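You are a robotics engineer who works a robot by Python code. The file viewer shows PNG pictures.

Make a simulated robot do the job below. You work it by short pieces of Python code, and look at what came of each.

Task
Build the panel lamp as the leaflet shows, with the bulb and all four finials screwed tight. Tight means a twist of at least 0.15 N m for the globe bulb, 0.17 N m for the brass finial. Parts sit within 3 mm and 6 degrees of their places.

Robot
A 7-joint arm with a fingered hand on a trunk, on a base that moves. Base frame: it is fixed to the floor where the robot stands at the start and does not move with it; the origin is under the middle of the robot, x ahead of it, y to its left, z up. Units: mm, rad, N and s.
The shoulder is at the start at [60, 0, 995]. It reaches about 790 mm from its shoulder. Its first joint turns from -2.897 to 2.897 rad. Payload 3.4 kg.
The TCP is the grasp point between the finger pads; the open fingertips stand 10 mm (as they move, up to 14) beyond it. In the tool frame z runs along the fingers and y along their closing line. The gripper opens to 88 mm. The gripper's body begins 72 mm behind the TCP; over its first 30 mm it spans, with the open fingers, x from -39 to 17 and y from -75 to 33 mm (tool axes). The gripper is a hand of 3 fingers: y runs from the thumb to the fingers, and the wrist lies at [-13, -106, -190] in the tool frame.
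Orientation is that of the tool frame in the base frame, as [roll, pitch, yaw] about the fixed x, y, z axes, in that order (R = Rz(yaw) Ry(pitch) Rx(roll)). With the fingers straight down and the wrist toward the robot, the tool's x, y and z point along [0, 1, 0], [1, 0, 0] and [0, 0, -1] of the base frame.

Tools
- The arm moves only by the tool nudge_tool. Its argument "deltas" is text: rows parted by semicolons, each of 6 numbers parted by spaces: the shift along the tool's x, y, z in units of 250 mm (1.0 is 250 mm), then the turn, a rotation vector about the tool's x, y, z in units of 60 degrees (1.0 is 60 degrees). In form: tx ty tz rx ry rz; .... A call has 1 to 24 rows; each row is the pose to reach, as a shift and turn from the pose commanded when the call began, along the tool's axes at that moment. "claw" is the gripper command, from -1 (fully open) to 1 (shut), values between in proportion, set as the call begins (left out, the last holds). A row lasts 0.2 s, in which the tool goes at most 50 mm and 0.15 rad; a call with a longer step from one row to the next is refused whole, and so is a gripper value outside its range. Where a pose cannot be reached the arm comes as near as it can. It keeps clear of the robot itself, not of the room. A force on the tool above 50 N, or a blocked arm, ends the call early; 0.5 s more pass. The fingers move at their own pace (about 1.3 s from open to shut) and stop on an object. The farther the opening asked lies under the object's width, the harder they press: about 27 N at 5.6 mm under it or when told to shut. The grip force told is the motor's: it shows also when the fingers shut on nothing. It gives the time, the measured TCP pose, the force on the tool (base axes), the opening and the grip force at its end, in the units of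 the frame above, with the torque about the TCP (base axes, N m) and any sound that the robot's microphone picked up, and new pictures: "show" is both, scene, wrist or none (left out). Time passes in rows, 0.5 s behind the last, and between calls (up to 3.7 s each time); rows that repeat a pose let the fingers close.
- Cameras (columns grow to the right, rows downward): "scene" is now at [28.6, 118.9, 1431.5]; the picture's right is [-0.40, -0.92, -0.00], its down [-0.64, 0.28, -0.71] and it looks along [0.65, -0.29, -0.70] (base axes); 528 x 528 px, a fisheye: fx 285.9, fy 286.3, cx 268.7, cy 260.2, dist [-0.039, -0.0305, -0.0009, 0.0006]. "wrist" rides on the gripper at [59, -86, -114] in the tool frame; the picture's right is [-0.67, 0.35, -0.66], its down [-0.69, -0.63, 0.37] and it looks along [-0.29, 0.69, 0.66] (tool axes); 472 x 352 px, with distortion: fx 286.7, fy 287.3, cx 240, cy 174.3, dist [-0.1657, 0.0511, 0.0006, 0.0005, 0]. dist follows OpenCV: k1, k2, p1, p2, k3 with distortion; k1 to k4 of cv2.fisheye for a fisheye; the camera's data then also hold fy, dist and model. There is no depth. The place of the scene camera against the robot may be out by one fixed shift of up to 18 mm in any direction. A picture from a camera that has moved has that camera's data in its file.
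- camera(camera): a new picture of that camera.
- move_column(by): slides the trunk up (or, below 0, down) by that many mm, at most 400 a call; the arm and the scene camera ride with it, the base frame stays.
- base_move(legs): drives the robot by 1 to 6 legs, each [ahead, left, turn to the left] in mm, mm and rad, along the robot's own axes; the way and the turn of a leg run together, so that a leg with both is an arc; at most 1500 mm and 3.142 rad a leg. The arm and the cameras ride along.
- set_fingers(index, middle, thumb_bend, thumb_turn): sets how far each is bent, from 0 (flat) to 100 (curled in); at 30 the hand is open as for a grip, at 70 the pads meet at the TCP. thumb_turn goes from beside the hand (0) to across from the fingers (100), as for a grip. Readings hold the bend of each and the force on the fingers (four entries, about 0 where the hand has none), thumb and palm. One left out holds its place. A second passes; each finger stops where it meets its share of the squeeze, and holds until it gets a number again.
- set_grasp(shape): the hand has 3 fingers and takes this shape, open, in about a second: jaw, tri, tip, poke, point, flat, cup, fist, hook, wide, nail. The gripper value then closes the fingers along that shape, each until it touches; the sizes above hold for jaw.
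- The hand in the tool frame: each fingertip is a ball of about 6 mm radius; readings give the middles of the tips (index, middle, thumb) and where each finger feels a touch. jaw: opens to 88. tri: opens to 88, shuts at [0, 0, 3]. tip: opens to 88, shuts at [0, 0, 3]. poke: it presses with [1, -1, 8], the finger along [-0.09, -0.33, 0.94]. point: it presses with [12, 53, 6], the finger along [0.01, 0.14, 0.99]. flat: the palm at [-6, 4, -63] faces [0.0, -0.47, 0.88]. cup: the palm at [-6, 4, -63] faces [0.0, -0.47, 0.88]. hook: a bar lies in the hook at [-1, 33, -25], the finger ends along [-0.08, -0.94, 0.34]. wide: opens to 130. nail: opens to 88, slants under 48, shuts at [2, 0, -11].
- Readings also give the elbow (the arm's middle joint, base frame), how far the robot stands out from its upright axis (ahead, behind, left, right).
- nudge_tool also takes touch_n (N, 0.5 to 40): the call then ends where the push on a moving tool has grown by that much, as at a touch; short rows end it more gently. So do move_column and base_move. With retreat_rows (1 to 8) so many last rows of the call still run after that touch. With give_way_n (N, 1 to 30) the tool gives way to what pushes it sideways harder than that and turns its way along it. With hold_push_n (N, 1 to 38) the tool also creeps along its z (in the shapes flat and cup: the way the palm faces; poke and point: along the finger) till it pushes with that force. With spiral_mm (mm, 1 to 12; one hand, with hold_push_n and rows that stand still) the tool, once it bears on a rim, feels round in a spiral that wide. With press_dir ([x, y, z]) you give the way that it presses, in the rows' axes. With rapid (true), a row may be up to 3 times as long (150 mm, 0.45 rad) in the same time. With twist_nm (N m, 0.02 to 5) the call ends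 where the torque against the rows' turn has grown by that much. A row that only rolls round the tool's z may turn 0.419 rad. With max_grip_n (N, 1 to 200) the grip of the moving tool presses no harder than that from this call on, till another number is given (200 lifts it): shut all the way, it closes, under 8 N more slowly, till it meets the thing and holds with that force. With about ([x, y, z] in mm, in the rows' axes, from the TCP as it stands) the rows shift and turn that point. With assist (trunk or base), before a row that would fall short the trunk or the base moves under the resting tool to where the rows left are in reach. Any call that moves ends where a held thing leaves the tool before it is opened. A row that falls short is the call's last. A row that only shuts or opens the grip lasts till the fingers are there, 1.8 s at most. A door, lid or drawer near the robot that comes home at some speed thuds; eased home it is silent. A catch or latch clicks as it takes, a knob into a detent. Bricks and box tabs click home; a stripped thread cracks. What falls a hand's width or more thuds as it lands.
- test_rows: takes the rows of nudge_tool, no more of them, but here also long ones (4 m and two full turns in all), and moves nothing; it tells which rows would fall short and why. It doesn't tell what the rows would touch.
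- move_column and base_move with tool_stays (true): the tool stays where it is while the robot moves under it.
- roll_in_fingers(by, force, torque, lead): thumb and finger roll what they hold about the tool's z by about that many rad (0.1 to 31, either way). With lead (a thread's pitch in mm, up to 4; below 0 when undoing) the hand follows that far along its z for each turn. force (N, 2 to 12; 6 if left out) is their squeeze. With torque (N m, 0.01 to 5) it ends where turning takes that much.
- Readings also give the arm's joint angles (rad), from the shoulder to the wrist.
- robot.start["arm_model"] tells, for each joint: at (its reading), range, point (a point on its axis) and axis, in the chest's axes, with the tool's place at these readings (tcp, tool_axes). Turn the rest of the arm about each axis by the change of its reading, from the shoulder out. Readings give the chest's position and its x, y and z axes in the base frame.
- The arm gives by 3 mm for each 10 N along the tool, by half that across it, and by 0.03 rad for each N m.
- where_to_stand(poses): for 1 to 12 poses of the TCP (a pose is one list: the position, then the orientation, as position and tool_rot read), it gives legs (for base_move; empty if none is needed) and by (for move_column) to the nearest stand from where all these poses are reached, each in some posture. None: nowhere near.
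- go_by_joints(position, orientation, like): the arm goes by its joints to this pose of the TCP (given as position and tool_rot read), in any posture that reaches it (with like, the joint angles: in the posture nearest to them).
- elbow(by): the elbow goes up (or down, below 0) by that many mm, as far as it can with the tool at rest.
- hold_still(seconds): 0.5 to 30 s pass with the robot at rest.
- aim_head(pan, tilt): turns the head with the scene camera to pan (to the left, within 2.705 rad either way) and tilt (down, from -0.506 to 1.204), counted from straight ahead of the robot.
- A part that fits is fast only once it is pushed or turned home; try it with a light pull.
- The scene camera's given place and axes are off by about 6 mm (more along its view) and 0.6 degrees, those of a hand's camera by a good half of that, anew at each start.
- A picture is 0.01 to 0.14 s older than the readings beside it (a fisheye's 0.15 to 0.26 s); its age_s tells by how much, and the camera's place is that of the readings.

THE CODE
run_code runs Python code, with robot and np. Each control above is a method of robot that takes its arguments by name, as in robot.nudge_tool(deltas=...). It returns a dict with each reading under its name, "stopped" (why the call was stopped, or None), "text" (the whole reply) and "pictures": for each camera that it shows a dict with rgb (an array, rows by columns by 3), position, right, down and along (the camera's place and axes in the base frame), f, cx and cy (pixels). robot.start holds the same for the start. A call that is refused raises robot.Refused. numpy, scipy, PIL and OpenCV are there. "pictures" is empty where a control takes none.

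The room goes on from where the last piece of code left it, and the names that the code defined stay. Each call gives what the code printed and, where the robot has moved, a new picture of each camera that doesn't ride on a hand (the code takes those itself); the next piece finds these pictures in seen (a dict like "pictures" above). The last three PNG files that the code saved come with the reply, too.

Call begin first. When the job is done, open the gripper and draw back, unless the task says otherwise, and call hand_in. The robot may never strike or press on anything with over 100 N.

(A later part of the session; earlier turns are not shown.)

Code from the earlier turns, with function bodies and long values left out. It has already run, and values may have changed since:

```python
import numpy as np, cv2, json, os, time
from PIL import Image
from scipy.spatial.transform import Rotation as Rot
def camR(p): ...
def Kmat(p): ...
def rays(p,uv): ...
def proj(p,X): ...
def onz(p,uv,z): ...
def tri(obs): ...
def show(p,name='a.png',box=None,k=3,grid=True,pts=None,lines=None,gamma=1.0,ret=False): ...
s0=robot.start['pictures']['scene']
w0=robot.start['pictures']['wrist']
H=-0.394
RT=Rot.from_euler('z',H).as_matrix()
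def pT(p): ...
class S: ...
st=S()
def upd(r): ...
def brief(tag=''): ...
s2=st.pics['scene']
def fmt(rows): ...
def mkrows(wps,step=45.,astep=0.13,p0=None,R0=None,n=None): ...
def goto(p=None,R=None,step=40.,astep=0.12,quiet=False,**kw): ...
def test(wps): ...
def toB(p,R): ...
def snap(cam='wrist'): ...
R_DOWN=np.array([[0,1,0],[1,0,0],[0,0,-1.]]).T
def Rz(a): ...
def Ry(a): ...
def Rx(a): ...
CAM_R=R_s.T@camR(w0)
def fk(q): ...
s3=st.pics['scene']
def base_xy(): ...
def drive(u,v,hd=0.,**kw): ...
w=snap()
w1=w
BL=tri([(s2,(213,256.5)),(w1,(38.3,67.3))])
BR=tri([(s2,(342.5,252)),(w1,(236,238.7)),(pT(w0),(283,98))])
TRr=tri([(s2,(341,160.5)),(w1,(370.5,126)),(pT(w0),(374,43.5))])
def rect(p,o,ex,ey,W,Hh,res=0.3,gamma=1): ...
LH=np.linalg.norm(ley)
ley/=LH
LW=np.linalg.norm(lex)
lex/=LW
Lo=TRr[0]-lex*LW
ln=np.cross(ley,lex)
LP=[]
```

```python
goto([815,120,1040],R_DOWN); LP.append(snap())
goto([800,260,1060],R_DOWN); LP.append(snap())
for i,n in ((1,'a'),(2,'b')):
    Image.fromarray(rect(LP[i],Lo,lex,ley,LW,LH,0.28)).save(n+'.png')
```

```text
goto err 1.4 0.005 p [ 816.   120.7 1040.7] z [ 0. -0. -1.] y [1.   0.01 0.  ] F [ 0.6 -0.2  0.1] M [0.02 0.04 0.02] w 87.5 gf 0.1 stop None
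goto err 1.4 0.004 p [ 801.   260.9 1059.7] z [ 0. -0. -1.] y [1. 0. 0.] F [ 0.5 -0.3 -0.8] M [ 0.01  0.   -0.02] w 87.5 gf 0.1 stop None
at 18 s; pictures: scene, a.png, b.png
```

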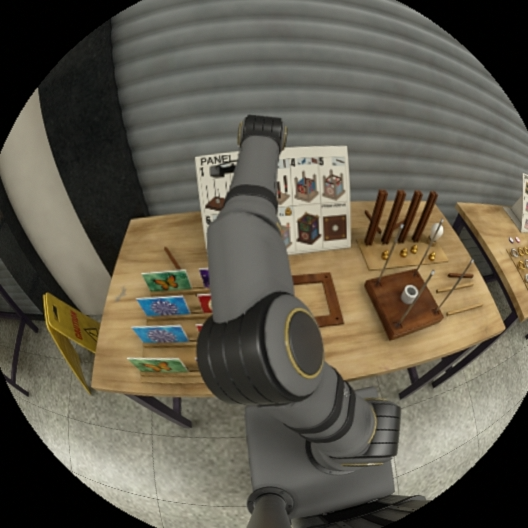

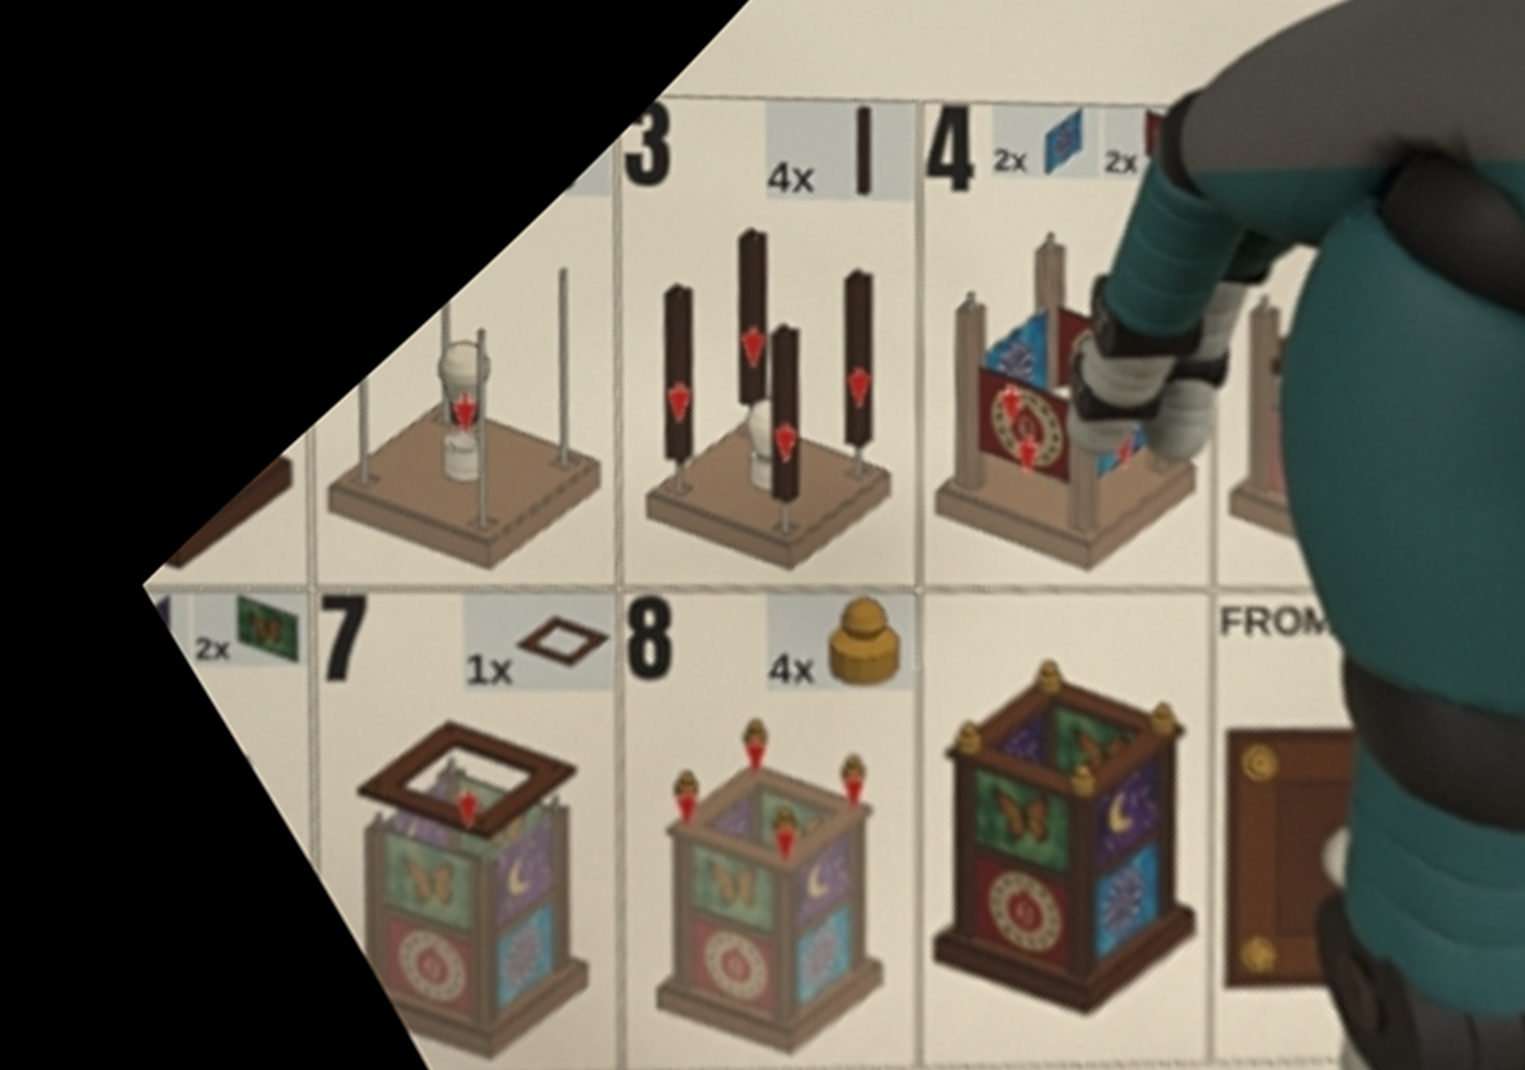

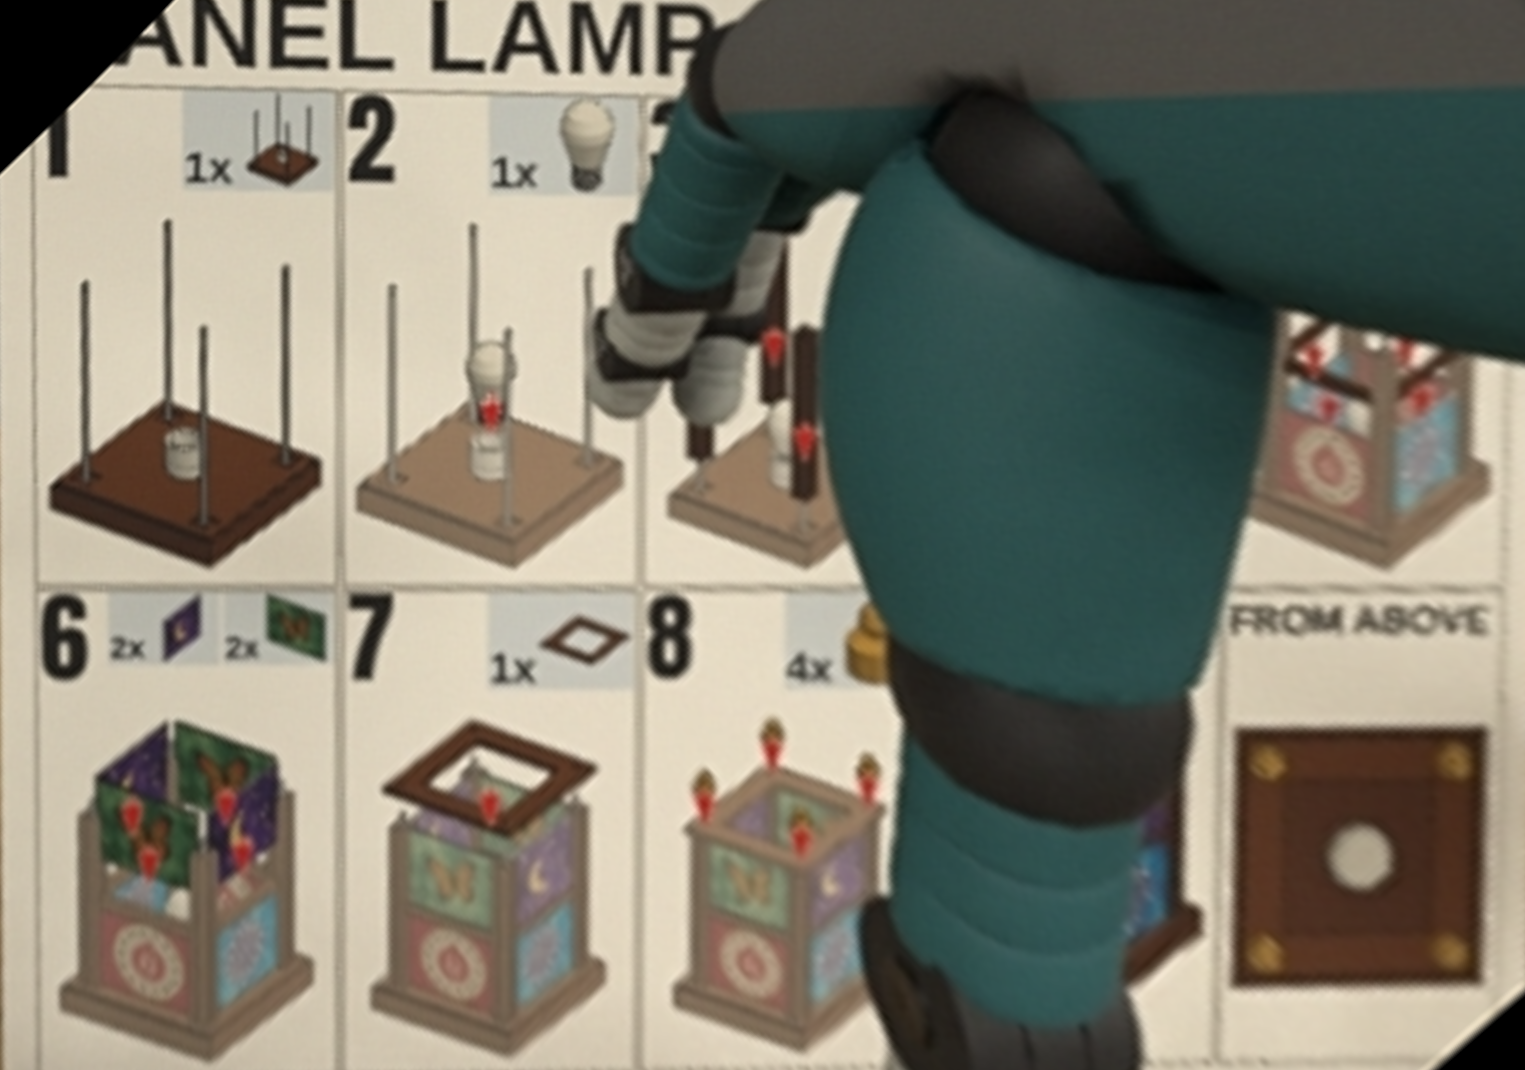

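```python
goto([600,150,1150],R_DOWN)
upd(robot.move_column(by=110))
drive(245,-30)
PICS=[]
def shot(tag=''):
    p=snap(); p['tp']=st.p.copy(); p['tR']=st.R.copy(); p['tag']=tag; p['id']=len(PICS); PICS.append(p); return p
goto([560,-230,1130],R_DOWN); a=shot('lamp')
show(a,'a.png',k=3)
print(st.r['elbow'],st.q)
```

```text
goto err 3.8 0.007 p [ 596.5  148.4 1150.5] z [ 0.    0.01 -1.  ] y [ 1. -0.  0.] F [-1.3  0.5 -0.2] M [-0.02 -0.03 -0.01] w 87.5 gf 0.1 stop None
base [251.2  -28.01  -0.  ] None
goto err 1.5 0.001 p [ 561.2 -230.8 1130.1] z [ 0.  0. -1.] y [ 1. -0.  0.] F [-0.2 -0.2 -0.4] M [-0.    0.01 -0.06] w 87.5 gf 0.1 stop None
[297.3, -90.3, 1362.5] [ 1.4  -0.35  0.35  2.15  0.77  1.1  -1.33]
at 26 s; pictures: scene, a.png
```

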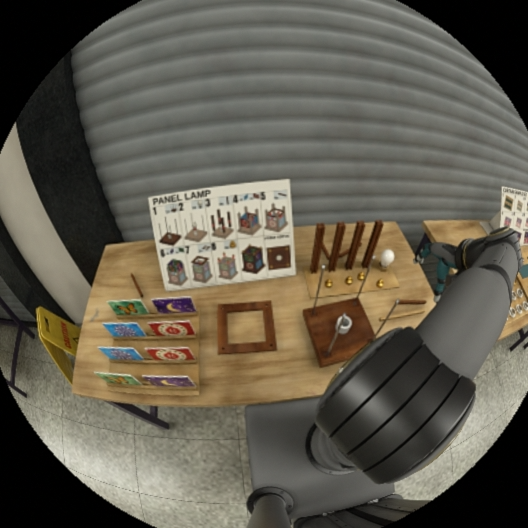

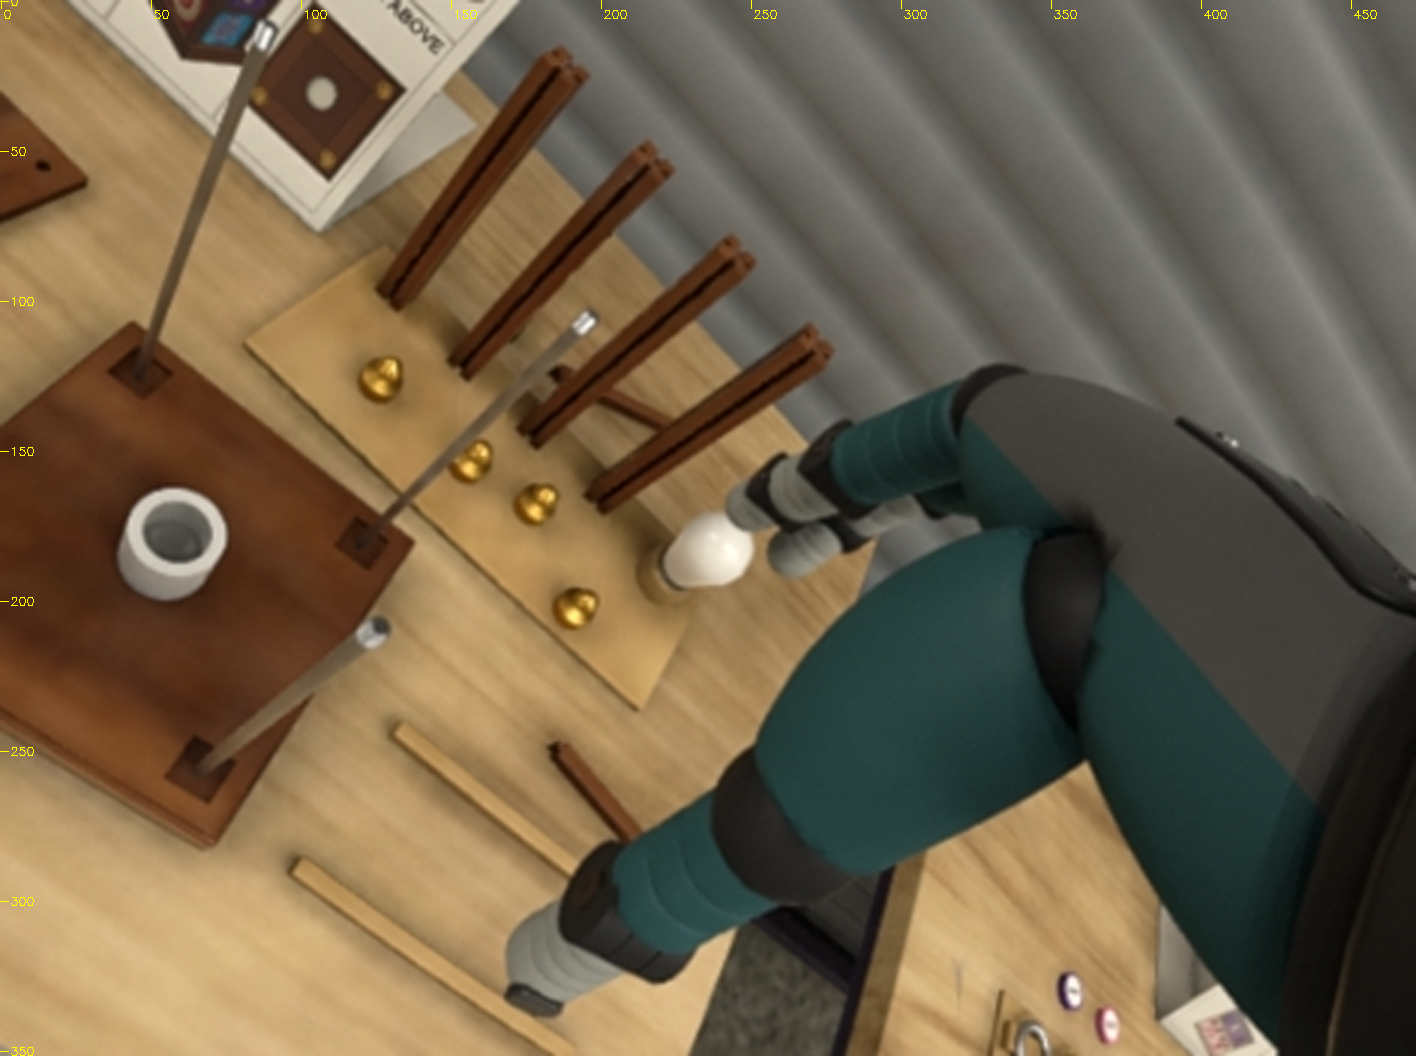

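```python
views=[([520,-130,1130],0,0.0),([600,-150,1150],0.5,0.25),([560,-260,1150],0.6,0.3),([680,-200,1150],0,0.35),([680,-300,1130],0.2,0.5),([650,-100,1140],-0.5,0.3),([520,-60,1140],-0.6,0.2),([560,-330,1120],-0.2,0.3)]
for p,yaw,pit in views:
    R=Rz(yaw)@Ry(pit)@R_DOWN
    goto(p,R,quiet=True); upd(robot.hold_still(seconds=0.5)); shot('lamp'); print(st.p,st.q,st.r['elbow'])
def mosaic(ps,name,cols=3,k=1):
    ims=[show(p,k=k,ret=True,grid=False) if isinstance(p,dict) else p for p in ps]
    h=max(i.shape[0] for i in ims);w=max(i.shape[1] for i in ims)
    rws=-(-len(ims)//cols); M=np.zeros((rws*h,cols*w,3),np.uint8)
    for i,im in enumerate(ims):
        M[(i//cols)*h:(i//cols)*h+im.shape[0],(i%cols)*w:(i%cols)*w+im.shape[1]]=im
        if isinstance(ps[i],dict): cv2.putText(M,str(ps[i].get('id','')),((i%cols)*w+w-50,(i//cols)*h+20),0,0.6,(255,255,0),2)
    Image.fromarray(M).save(name)
mosaic(PICS,'a.png')
```

```text
[ 517.73 -129.36 1129.3 ] [ 1.33 -0.84  0.29  2.45  0.83  1.27 -1.26] [308.5, 22.5, 1304.8]
[ 600.61 -148.73 1151.1 ] [ 1.31 -0.26  0.64  1.91  0.54  1.32 -1.29] [301.2, -112.6, 1365.2]
[ 560.34 -259.47 1148.2 ] [ 1.37 -0.    0.5   1.7   0.35  1.42 -1.52] [285.6, -182.4, 1367.3]
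[ 680.27 -199.65 1151.3 ] [ 1.15  0.19  0.75  1.51 -0.01  1.22 -0.43] [299.4, -221.8, 1357.0]
[ 680.6  -301.53 1129.4 ] [ 1.03  0.58  0.65  1.07 -0.26  1.47 -0.67] [317.3, -308.8, 1305.8]
[ 649.36 -100.31 1140.8 ] [ 1.07 -0.25  0.75  1.9   0.13  1.08  0.15] [293.5, -102.1, 1366.5]
goto err 3.2 0.002 p [ 521.6  -57.8 1141.7] z [-0.17  0.11 -0.98] y [ 0.81 -0.55 -0.2 ] F [-0.1  0.4 -0.1] M [-0.03  0.01  0.06] w 87.5 gf 0.0 stop None
[ 521.69  -57.87 1141.7 ] [ 1.28 -1.12  0.55  2.35  0.63  1.38 -0.29] [312.8, 73.3, 1249.6]
[ 557.54 -331.14 1120.5 ] [ 1.48  0.09  0.53  1.7   0.2   1.12 -0.83] [273.5, -201.9, 1364.5]
at 45 s; pictures: scene, a.png
```

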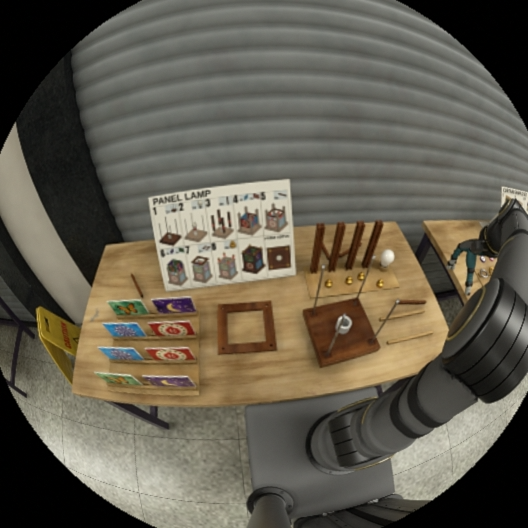

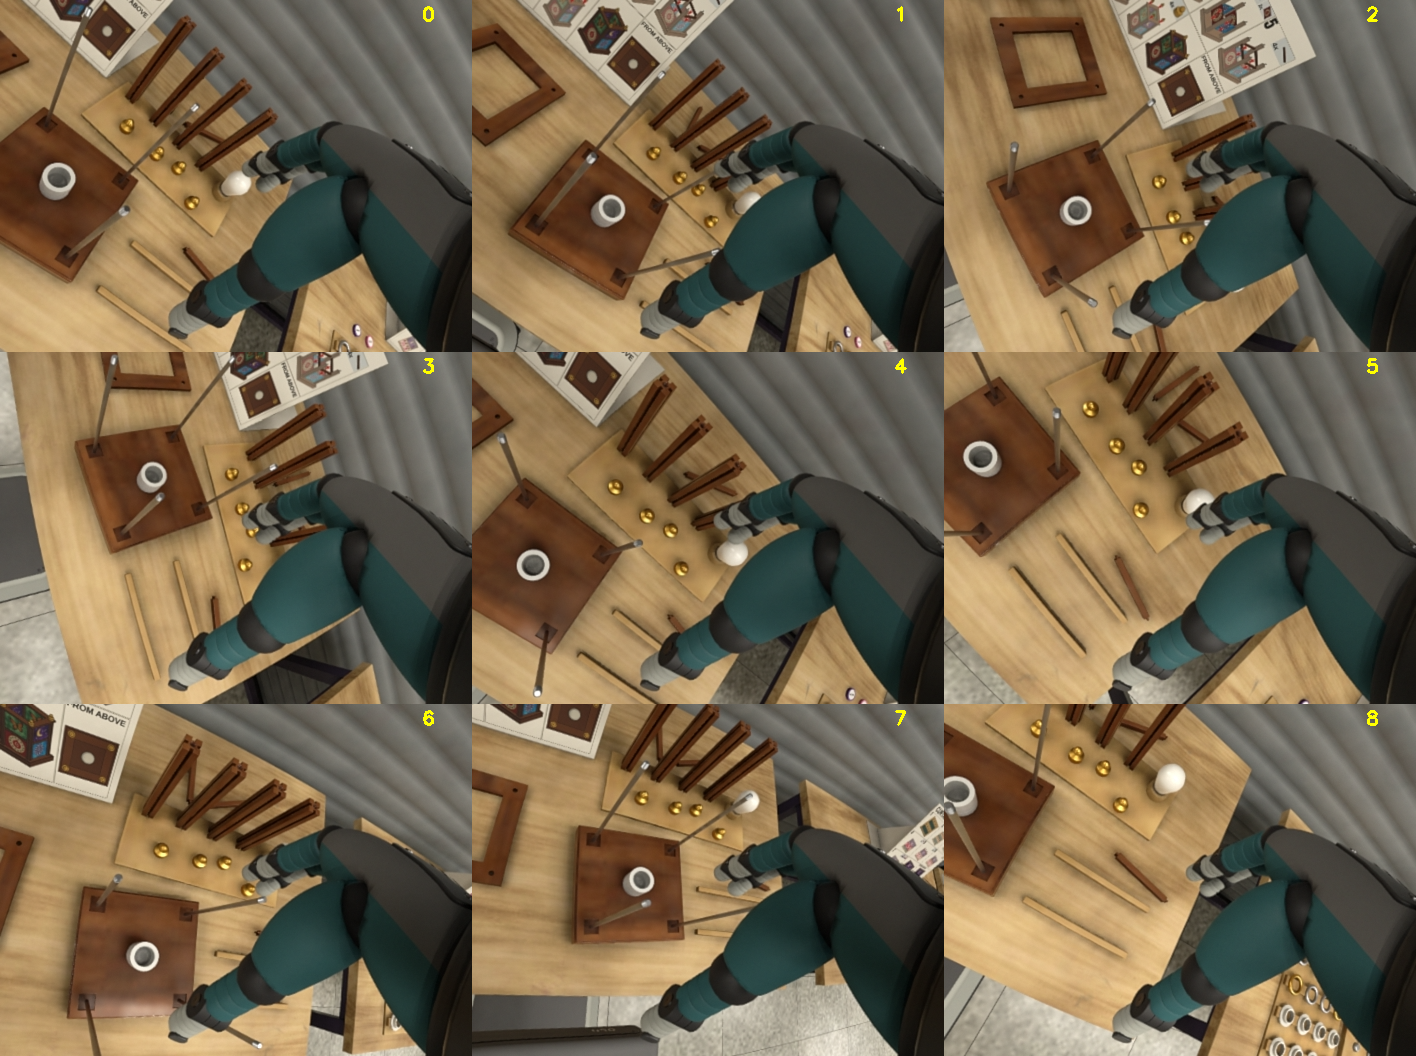

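```python
views=[([600,-60,1150],0.9,0.0,0),([680,60,1120],0,0.0,0),([700,150,1080],-0.6,0.1,0),([720,80,1060],0.7,0.0,0.0),([700,100,1060],0.2,0.2,0.4),([680,150,1060],0.0,-0.1,-0.35),([620,60,1050],1.3,0.3,0),([560,100,1020],0.2,0.4,0)]
n0=len(PICS)
for p,yaw,pit,rol in views:
    R=Rz(yaw)@Ry(pit)@Rx(rol)@R_DOWN
    t=test([(p,R)])
    goto(p,R,quiet=True); upd(robot.hold_still(seconds=0.5)); shot('leaf'); print(st.p,st.q,st.r['elbow'],t[:80])
mosaic(PICS[n0:],'a.png')
```

```text
[ 601.39  -61.77 1149.1 ] [ 1.24 -0.39  0.61  2.07  0.88  1.46 -1.71] [298.7, -72.1, 1356.7] every row is in reach
fingertips at the last pose, as now bent (base frame): [[5
[ 681.35   61.36 1120.3 ] [ 1.32 -0.93  1.06  2.11  1.09  1.03 -0.56] [332.4, 46.5, 1276.2] every row is in reach
fingertips at the last pose, as now bent (base frame): [[6
[ 698.47  150.68 1079.7 ] [ 1.47 -1.2   1.29  1.76  0.93  1.26  0.43] [373.6, 73.3, 1209.9] every row is in reach
fingertips at the last pose, as now bent (base frame): [[7
[ 720.79   79.28 1059.6 ] [ 1.71 -0.39  1.63  2.    1.12  0.89 -1.34] [352.6, -76.7, 1345.1] every row is in reach
fingertips at the last pose, as now bent (base frame): [[7
[ 699.8   100.33 1060.9 ] [ 1.72 -0.51  1.58  1.99  1.16  1.04 -0.65] [367.2, -53.9, 1333.7] every row is in reach
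fingertips at the last pose, as now bent (base frame): [[7
[ 678.93  149.49 1059.1 ] [ 1.19 -1.29  1.31  2.03  0.97  0.89 -0.17] [309.0, 100.2, 1185.9] every row is in reach
fingertips at the last pose, as now bent (base frame): [[7
[ 620.16   60.07 1051.1 ] [ 1.47 -0.53  1.35  2.07  0.91  1.3  -1.75] [343.3, -38.7, 1332.4] every row is in reach
fingertips at the last pose, as now bent (base frame): [[6
[ 560.61  100.4  1019.2 ] [ 1.18 -1.16  1.16  2.34  1.15  1.36 -0.68] [304.0, 86.0, 1226.2] every row is in reach
fingertips at the last pose, as now bent (base frame): [[6
at 69 s; pictures: scene, a.png
```

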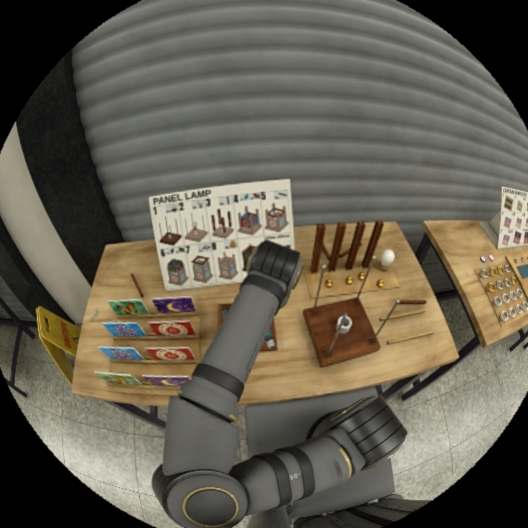

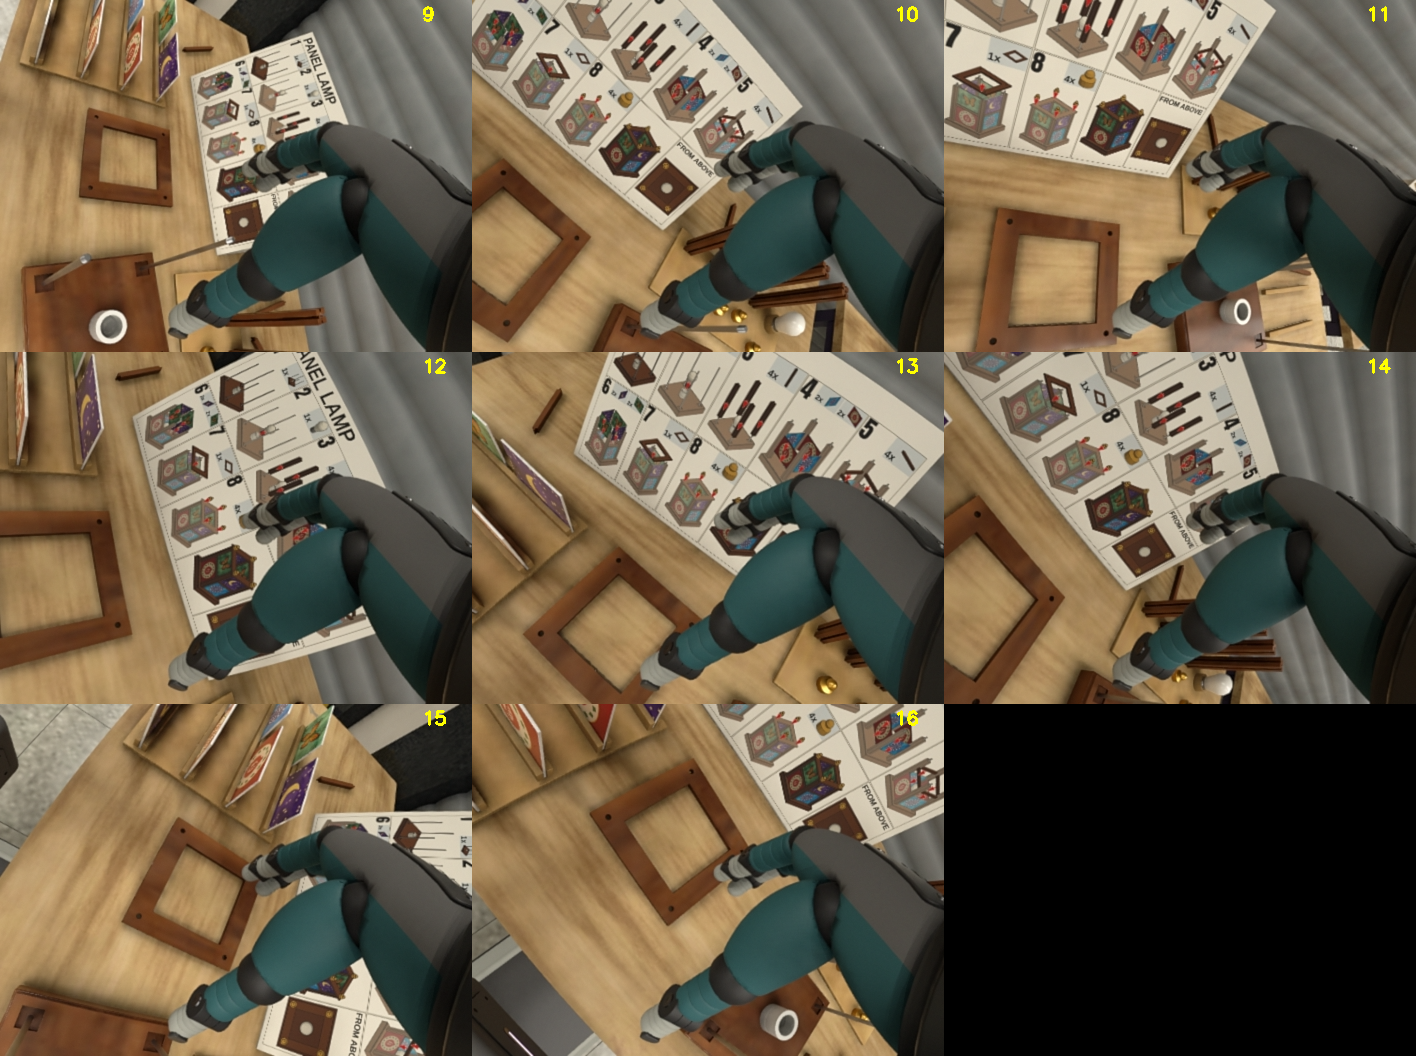

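```python
for p in PICS[:6]:
    print((p['tR'].T@(p['position']-p['tp'])).round(2), (Rot.from_matrix(CAM_R.T@p['tR'].T@camR(p)).as_rotvec()*1000).round(1))
mask=np.full((352,472),255,np.uint8)
cv2.fillPoly(mask,[np.array([(235,165),(270,135),(330,115),(400,130),(472,185),(472,352),(415,352),(360,265),(240,325),(190,345),(160,335),(165,295),(235,255),(255,205)],np.int32)],0)
sift=cv2.SIFT_create(contrastThreshold=0.015)
def feats(p):
    if 'kp' not in p:
        g=cv2.cvtColor(p['rgb'],cv2.COLOR_RGB2GRAY)
        k,d=sift.detectAndCompute(g,mask)
        p['kp']=np.array([x.pt for x in k])-0.25; p['de']=d; 
    return p['kp'],p['de']
def tracks(ps,thr=6):
    par={}
    def find(a):
        while par.setdefault(a,a)!=a: a=par[a]
        return a
    bf=cv2.BFMatcher()
    for i in range(len(ps)):
        ki,di=feats(ps[i]); ri=rays(ps[i],ki)
        for j in range(i+1,len(ps)):
            kj,dj=feats(ps[j]); rj=rays(ps[j],kj)
            b=ps[j]['position']-ps[i]['position']; b=b/np.linalg.norm(b)
            for m,n in bf.knnMatch(di,dj,k=2):
                if m.distance<0.72*n.distance:
                    nn=np.cross(b,ri[m.queryIdx]); nn/=np.linalg.norm(nn)
                    if abs(nn@rj[m.trainIdx])*287<thr: par[find((i,m.queryIdx))]=find((j,m.trainIdx))
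    G={}
    for a in list(par): G.setdefault(find(a),[]).append(a)
    T=[]
    for g in G.values():
        if len(g)>=3 and len({a for a,b in g})==len(g):
            obs=[(ps[a],ps[a]['kp'][b]) for a,b in g]
            X,e=tri(obs)
            if np.abs(e).max()<thr and 400<X[0]<1100 and 790<X[2]<1120: T.append((X,[(a,ps[a]['kp'][b]) for a,b in g]))
    return T
TK=tracks(PICS); print(len(TK),sum(len(t[1]) for t in TK), np.bincount([a for t in TK for a,b in t[1]]))
```

```text
[  59.41  -84.87 -114.39] [1.2 1.1 0.4]
[  58.56  -84.16 -113.48] [-0.7  0.8 -2.7]
[  59.38  -84.87 -112.67] [0.5 1.2 0.4]
[  59.37  -85.91 -113.28] [2.9 2.3 1.7]
[  58.08  -86.14 -113.51] [1.  0.1 0.5]
[  59.19  -85.94 -114.25] [1.5 0.3 0.6]
730 3027 [ 99 170 239 114  73  41  72  64  43 215 376 292 240 329 310 110 240]
at 69 s; pictures: none, as the robot has not moved
```

```python
from scipy.sparse import lil_matrix
def projc(c,k=w0['dist']):
    a=c[:,0]/c[:,2]; b=c[:,1]/c[:,2]; r2=a*a+b*b
    f=1+k[0]*r2+k[1]*r2*r2
    return np.c_[286.7*(a*f+2*k[2]*a*b+k[3]*(r2+2*a*a))+240, 287.3*(b*f+k[2]*(r2+2*b*b)+2*k[3]*a*b)+174.3]
def BA(ps,TK,src='cam',sig=None):
    ii=np.array([a for t in TK for a,b in t[1]]); jj=np.array([j for j,t in enumerate(TK) for a in t[1]]); uv=np.array([b for t in TK for a,b in t[1]])
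    if src=='cam': Rs=np.array([camR(p) for p in ps]); Ps=np.array([p['position'] for p in ps])
    else: Rs=np.array([p['tR']@CAM_R for p in ps]); Ps=np.array([p['tp']+p['tR']@np.array([59,-85.3,-113.6]) for p in ps])
    n=len(ps); N=len(TK); X=np.array([t[0] for t in TK])
    x=np.zeros(6+(6*n if sig else 0))
    def res(x,X):
        R=Rs@Rot.from_rotvec(x[3:6]/1000).as_matrix(); P=Ps+Rs@x[:3]
        if sig:
            d=x[6:].reshape(n,6); R=R@Rot.from_rotvec(d[:,3:]/1000).as_matrix(); P=P+d[:,:3]
        return projc(np.einsum('nij,ni->nj',R[ii],X[jj]-P[ii]))-uv
    for it in range(12):
        r=res(x,X); w=1/np.sqrt(1+(np.linalg.norm(r,axis=1)/(0.4 if it>2 else 3))**2)/0.3
        Jx=np.stack([(res(x+1e-3*np.eye(len(x))[k],X)-r)/1e-3 for k in range(len(x))],-1)*w[:,None,None]
        JX=np.stack([(res(x,X+1e-3*np.eye(3)[k])-r)/1e-3 for k in range(3)],-1)*w[:,None,None]
        rw=r*w[:,None]
        U=np.einsum('nia,nib->ab',Jx,Jx); g=np.einsum('nia,ni->a',Jx,rw)
        if sig:
            pr=np.r_[np.zeros(6),np.tile([1/sig[0]**2]*3+[1/sig[1]**2]*3,n)]; U+=np.diag(pr); g+=pr*x
        V=np.zeros((N,3,3)); np.add.at(V,jj,np.einsum('nia,nib->nab',JX,JX)); W=np.zeros((N,len(x),3)); np.add.at(W,jj,np.einsum('nia,nib->nab',Jx,JX)); h=np.zeros((N,3)); np.add.at(h,jj,np.einsum('nia,ni->na',JX,rw))
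        Vi=np.linalg.inv(V+1e-6*np.eye(3)); WV=W@Vi
        Sm=U-np.einsum('nab,ncb->ac',WV,W); dx=-np.linalg.solve(Sm,g-np.einsum('nab,nb->a',WV,h))
        x=x+dx; X=X-np.einsum('nab,nb->na',Vi,h+np.einsum('nab,a->nb',W,dx))
    r=res(x,X); print(src,sig,'median res %.3f'%np.median(np.linalg.norm(r,axis=1)),'corr',x[:6],'sd',np.sqrt(np.diag(np.linalg.inv(Sm))[:6]))
    return x,X
BA(PICS,TK,'cam');BA(PICS,TK,'tool')
x,X=BA(PICS,TK,'cam',(0.5,1.));print(x[6:].reshape(-1,6).std(0))
x2,X2=BA(PICS,TK,'tool',(0.5,1.));print(x2[6:].reshape(-1,6).std(0))
```

```text
cam None median res 0.485 corr [ 2.82 -0.33  2.19  3.61 -8.53 -0.28] sd [0.11 0.11 0.08 0.23 0.21 0.12]
tool None median res 0.349 corr [ 2.39 -0.69  0.21  3.59 -5.15  0.74] sd [0.1  0.1  0.07 0.21 0.19 0.11]
cam (0.5, 1.0) median res 0.161 corr [ 2.02 -0.09  1.69  4.55 -5.78 -0.86] sd [0.47 0.36 0.59 0.7  0.67 0.75]
[0.34 0.45 0.35 0.66 0.6  0.7 ]
tool (0.5, 1.0) median res 0.161 corr [ 2.09 -0.5   0.79  4.67 -4.26 -0.4 ] sd [0.47 0.36 0.59 0.7  0.67 0.75]
[0.42 0.4  0.38 0.61 0.58 0.76]
at 69 s; pictures: none, as the robot has not moved
```

```python
CAM_P=np.mean([p['tR'].T@(p['position']-p['tp']) for p in PICS],0)
CAM_R=Rot.from_matrix([p['tR'].T@camR(p) for p in PICS]).mean().as_matrix()
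print(CAM_P)
def setpose(p,P,R):
    p['position']=P; p['right'],p['down'],p['along']=R[:,0],R[:,1],R[:,2]
def avgpose(p):
    if 'raw' not in p: p['raw']=(p['position'].copy(),camR(p))
    P=(p['raw'][0]+p['tp']+p['tR']@CAM_P)/2
    R=Rot.from_matrix([p['raw'][1],p['tR']@CAM_R]).mean().as_matrix()
    return P,R
for p in PICS: setpose(p,*avgpose(p))
BA(PICS,TK,'cam')
x,X=BA(PICS,TK,'cam',(0.28,0.6));print(x[6:].reshape(-1,6).std(0))
CORR=x[:6].copy()
def calib(p,d=np.zeros(6)):
    P,R=avgpose(p)
    setpose(p,P+R@CORR[:3]+d[:3],R@Rot.from_rotvec(CORR[3:]/1000).as_matrix()@Rot.from_rotvec(d[3:]/1000).as_matrix())
for p,d in zip(PICS,x[6:].reshape(-1,6)): calib(p,d)
def shot(tag=''):
    p=snap(); p['tp']=st.p.copy(); p['tR']=st.R.copy(); p['tag']=tag; p['id']=len(PICS); PICS.append(p); calib(p); return p
tb=X[(X[:,2]<830)&(X[:,0]<820)]
print(len(tb),np.histogram(tb[:,2],np.arange(805,831,1)))
```

```text
[  59.22  -85.55 -113.93]
cam None median res 0.327 corr [ 2.58 -0.56  1.44  3.07 -7.19 -0.16] sd [0.1  0.09 0.07 0.21 0.19 0.11]
cam (0.28, 0.6) median res 0.162 corr [ 2.1  -0.16  1.42  4.19 -5.43 -0.66] sd [0.3  0.25 0.36 0.48 0.48 0.49]
[0.27 0.27 0.17 0.51 0.42 0.46]
150 (array([ 0,  2,  0,  0,  0,  0,  0,  2,  2,  1,  1,  3,  5,  8, 25, 35, 22,  8,  5,  5, 10,  2,  3,  5,  5]), array([805, 806, 807, 808, 809, 810, 811, 812, 813, 814, 815, 816, 817, 818, 819, 820, 821, 822, 823, 824, 825, 826, 827, 828, 829, 830]))
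at 69 s; pictures: none, as the robot has not moved
```

```python
show(PICS[4],'a.png',box=(0,0,300,352),k=4)
show(PICS[2],'b.png',box=(20,80,300,330),k=5)
show(PICS[6],'c.png',box=(50,20,340,352),k=4)
```

```text
at 69 s; pictures: a.png, b.png, c.png
```

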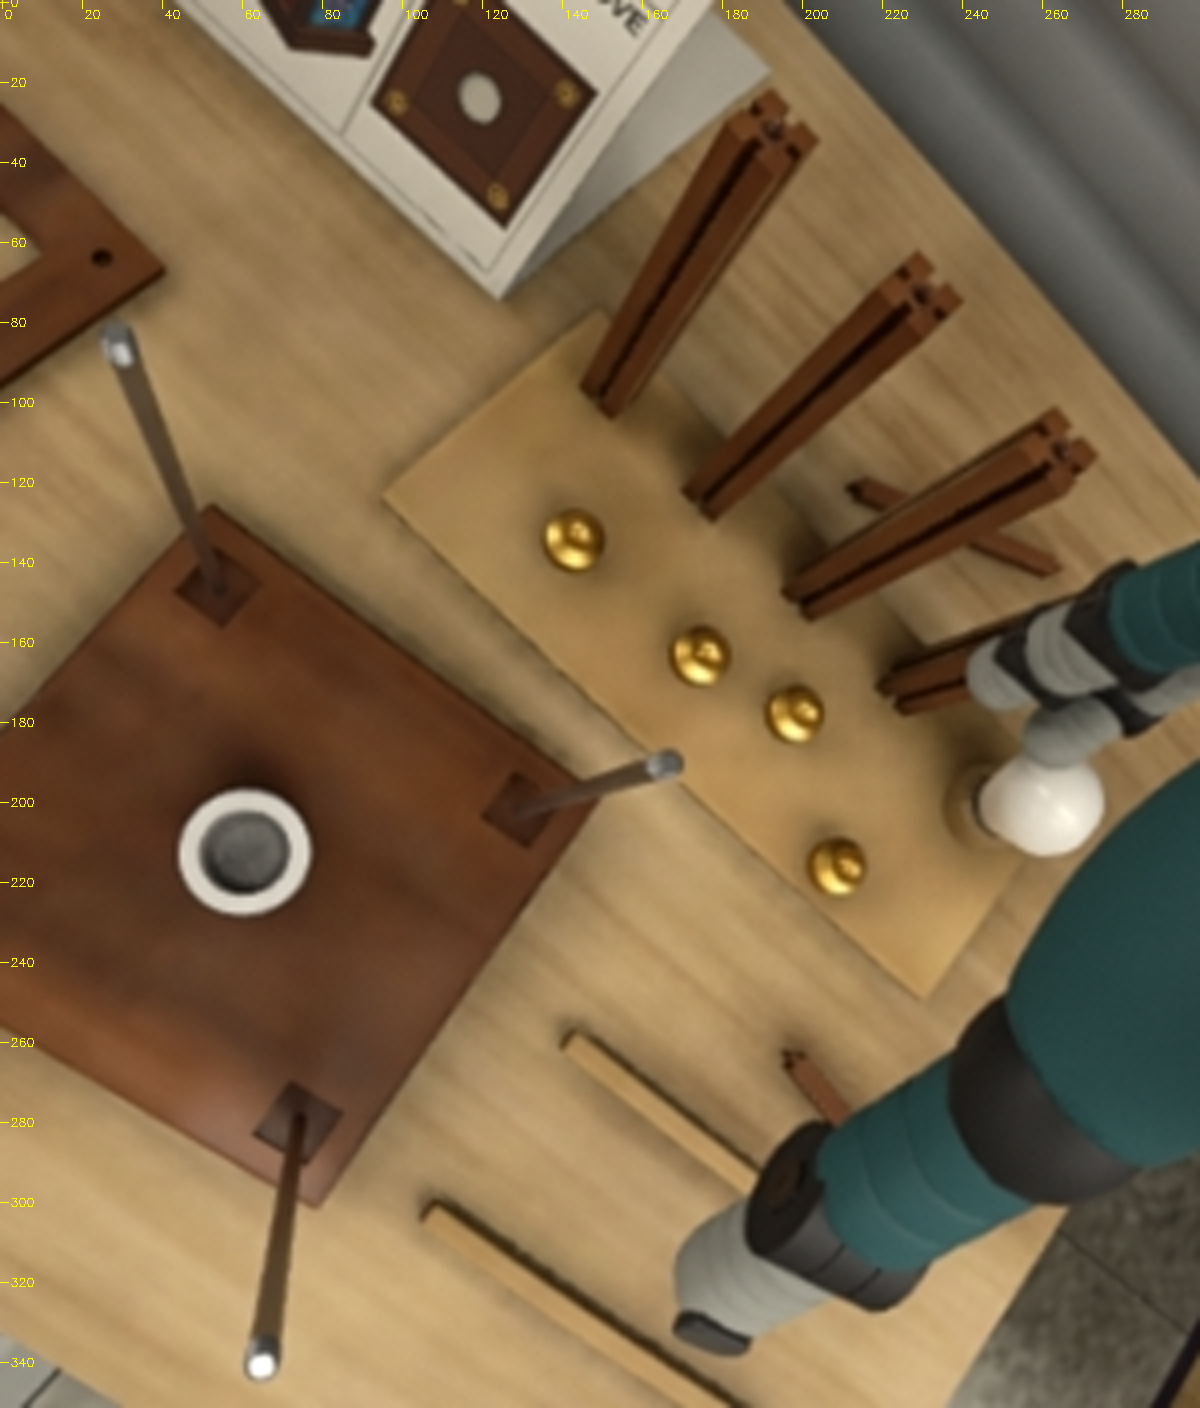

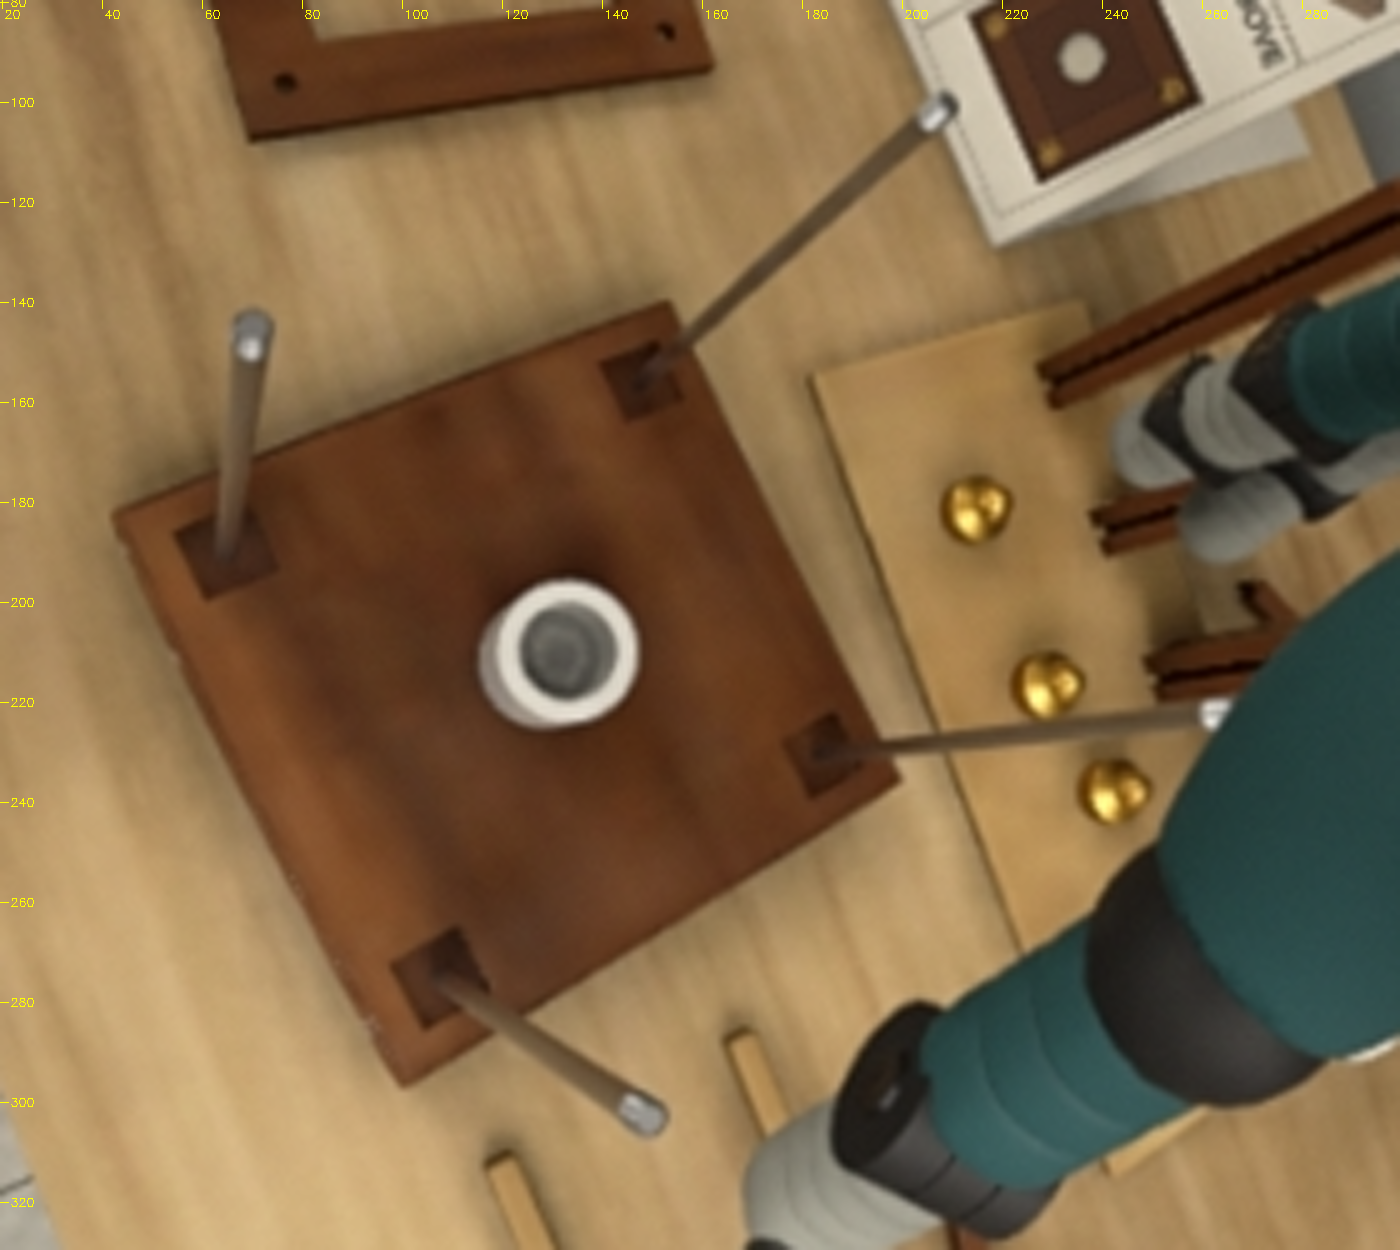

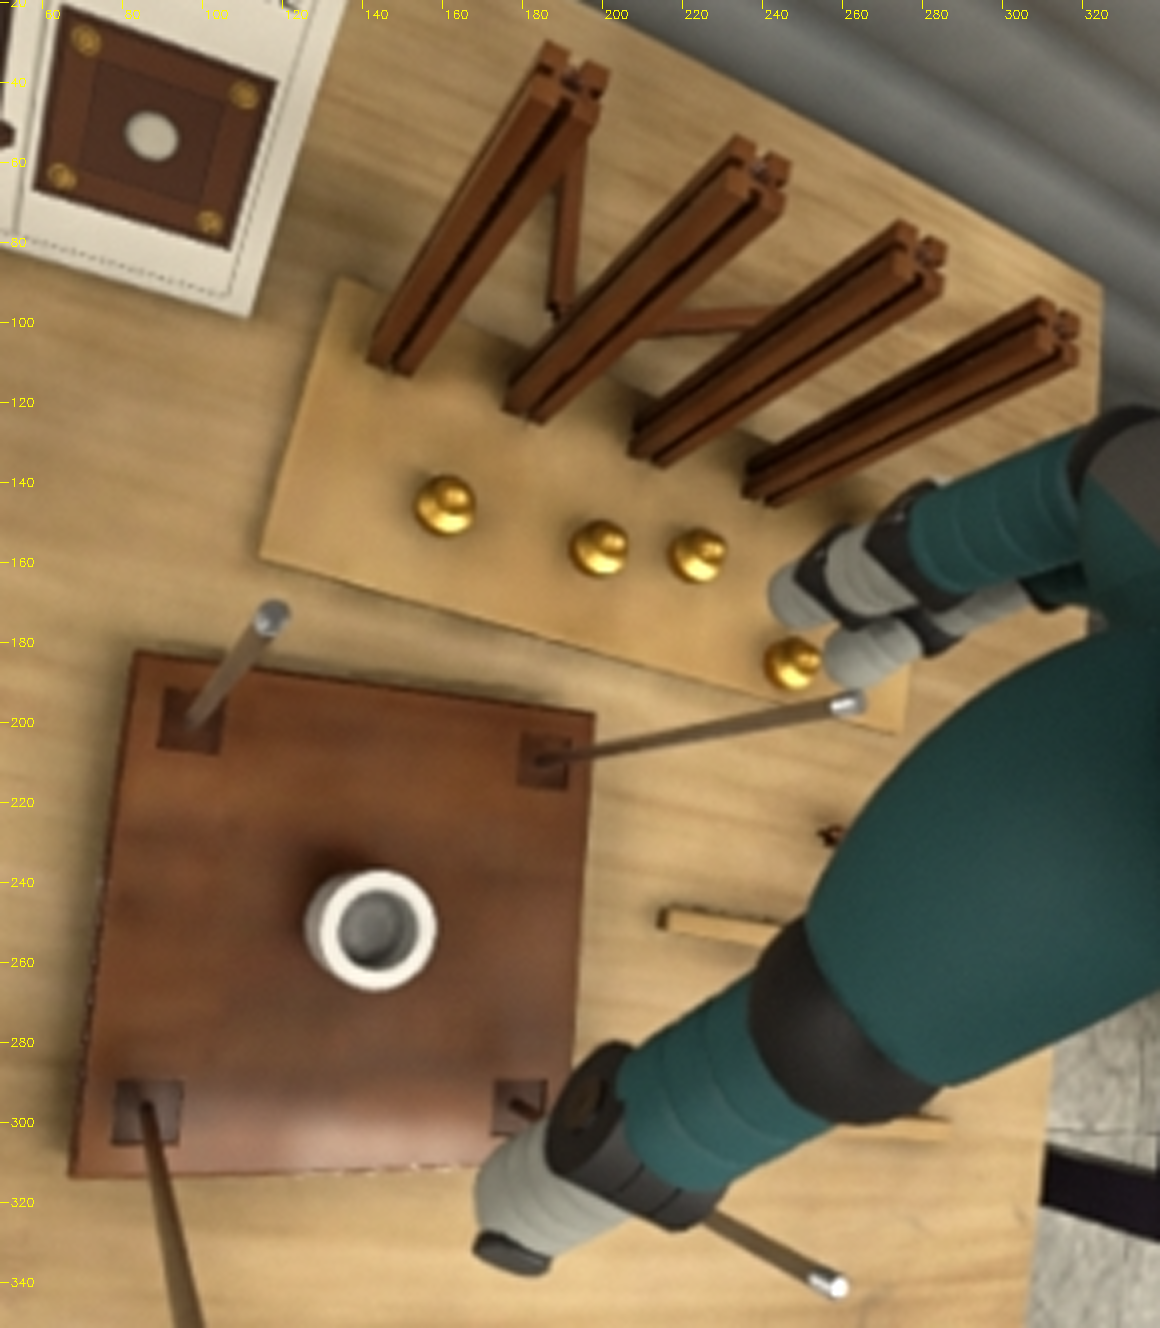

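```python
def px(X,Y,x0,y0,k): return (x0+(X+0.5)/k-0.5,y0+(Y+0.5)/k-0.5)
A=lambda X,Y:(PICS[4],px(X,Y,0,0,4)); B=lambda X,Y:(PICS[2],px(X,Y,20,80,5)); C=lambda X,Y:(PICS[6],px(X,Y,50,20,4))
M={}
for n,o in dict(rBL=[A(117,338),B(941,107),C(273,615)],rBR=[A(668,764),C(852,703)],rFR=[A(261,1365),B(649,1117),C(836,1286)],sock=[A(245,851),B(568,650),C(378,930)],
 cBL=[A(212,504),B(668,300),C(135,652)],cBR=[A(601,795),B(902,777),C(595,714)],cFR=[A(315,1207),B(403,1087)],cFL=[B(113,516),C(70,1177)],
 P1=[A(772,131),C(571,83)],P2=[A(921,293),C(758,177)],P3=[A(1061,451),C(919,259)],
 qBL=[A(218,588),B(643,381),C(191,720)],qBR=[A(522,809),B(826,755),C(544,760)],qFR=[A(298,1122),B(441,977),C(521,1107)],qFL=[B(226,555),C(147,1112)],
 f1=[A(573,540),B(976,510),C(445,505)],f2=[A(699,656),B(1048,685),C(599,548)],f3=[A(794,714),B(1114,791),C(698,556)],f4=[A(836,867),C(792,663)],
 tFL=[A(383,495),B(811,376),C(260,555)]).items():
    X,e=tri(o); M[n]=X; print(n,X,np.abs(e).max())
def ortho(p,z,u0,u1,v0,v1,res=0.25,gamma=1,st_=10):
    c=rect(p,[u1,v1,z],[0,-1,0],[-1,0,0],v1-v0,u1-u0,res,gamma).copy()
    for v in range(int(np.ceil(v0/st_))*st_,int(v1)+1,st_):
        a=int(round((v1-v)/res)); cv2.line(c,(a,0),(a,6),(255,255,0),1)
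        if v%(2*st_)==0: cv2.putText(c,str(v),(a-14,17),0,0.38,(255,255,0),1)
    for u in range(int(np.ceil(u0/st_))*st_,int(u1)+1,st_):
        a=int(round((u1-u)/res)); cv2.line(c,(0,a),(6,a),(255,255,0),1)
        if u%(2*st_)==0: cv2.putText(c,str(u),(8,a+4),0,0.38,(255,255,0),1)
    return c
```

```text
rBL [ 681.68  -46.31 1057.72] 0.2
rBR [ 696.27 -176.07 1056.69] 0.0
rFR [ 566.75 -189.97 1059.7 ] 0.6
sock [ 624.34 -117.88  883.63] 0.1
cBL [701.01 -22.09 846.51] 0.2
cBR [ 719.8  -193.69  849.5 ] 0.4
cFR [ 547.42 -213.68  847.23] 0.1
cFL [528.19 -41.73 845.67] 0.2
P1 [ 849.69  -84.01 1024.51] 0.1
P2 [ 849.73 -144.03 1024.27] 0.4
P3 [ 851.39 -204.96 1022.36] 0.3
qBL [681.72 -46.27 851.88] 0.5
qBR [ 696.58 -175.77  851.76] 0.3
qFR [ 567.03 -189.7   853.44] 0.2
qFL [552.14 -61.1  849.35] 0.2
f1 [ 789.79 -119.11  834.96] 0.2
f2 [ 791.91 -187.37  835.88] 0.2
f3 [ 802.04 -233.11  837.18] 0.1
f4 [ 766.77 -289.72  835.73] 0.3
tFL [751.57 -55.37 824.58] 0.2
at 69 s; pictures: none, as the robot has not moved
```

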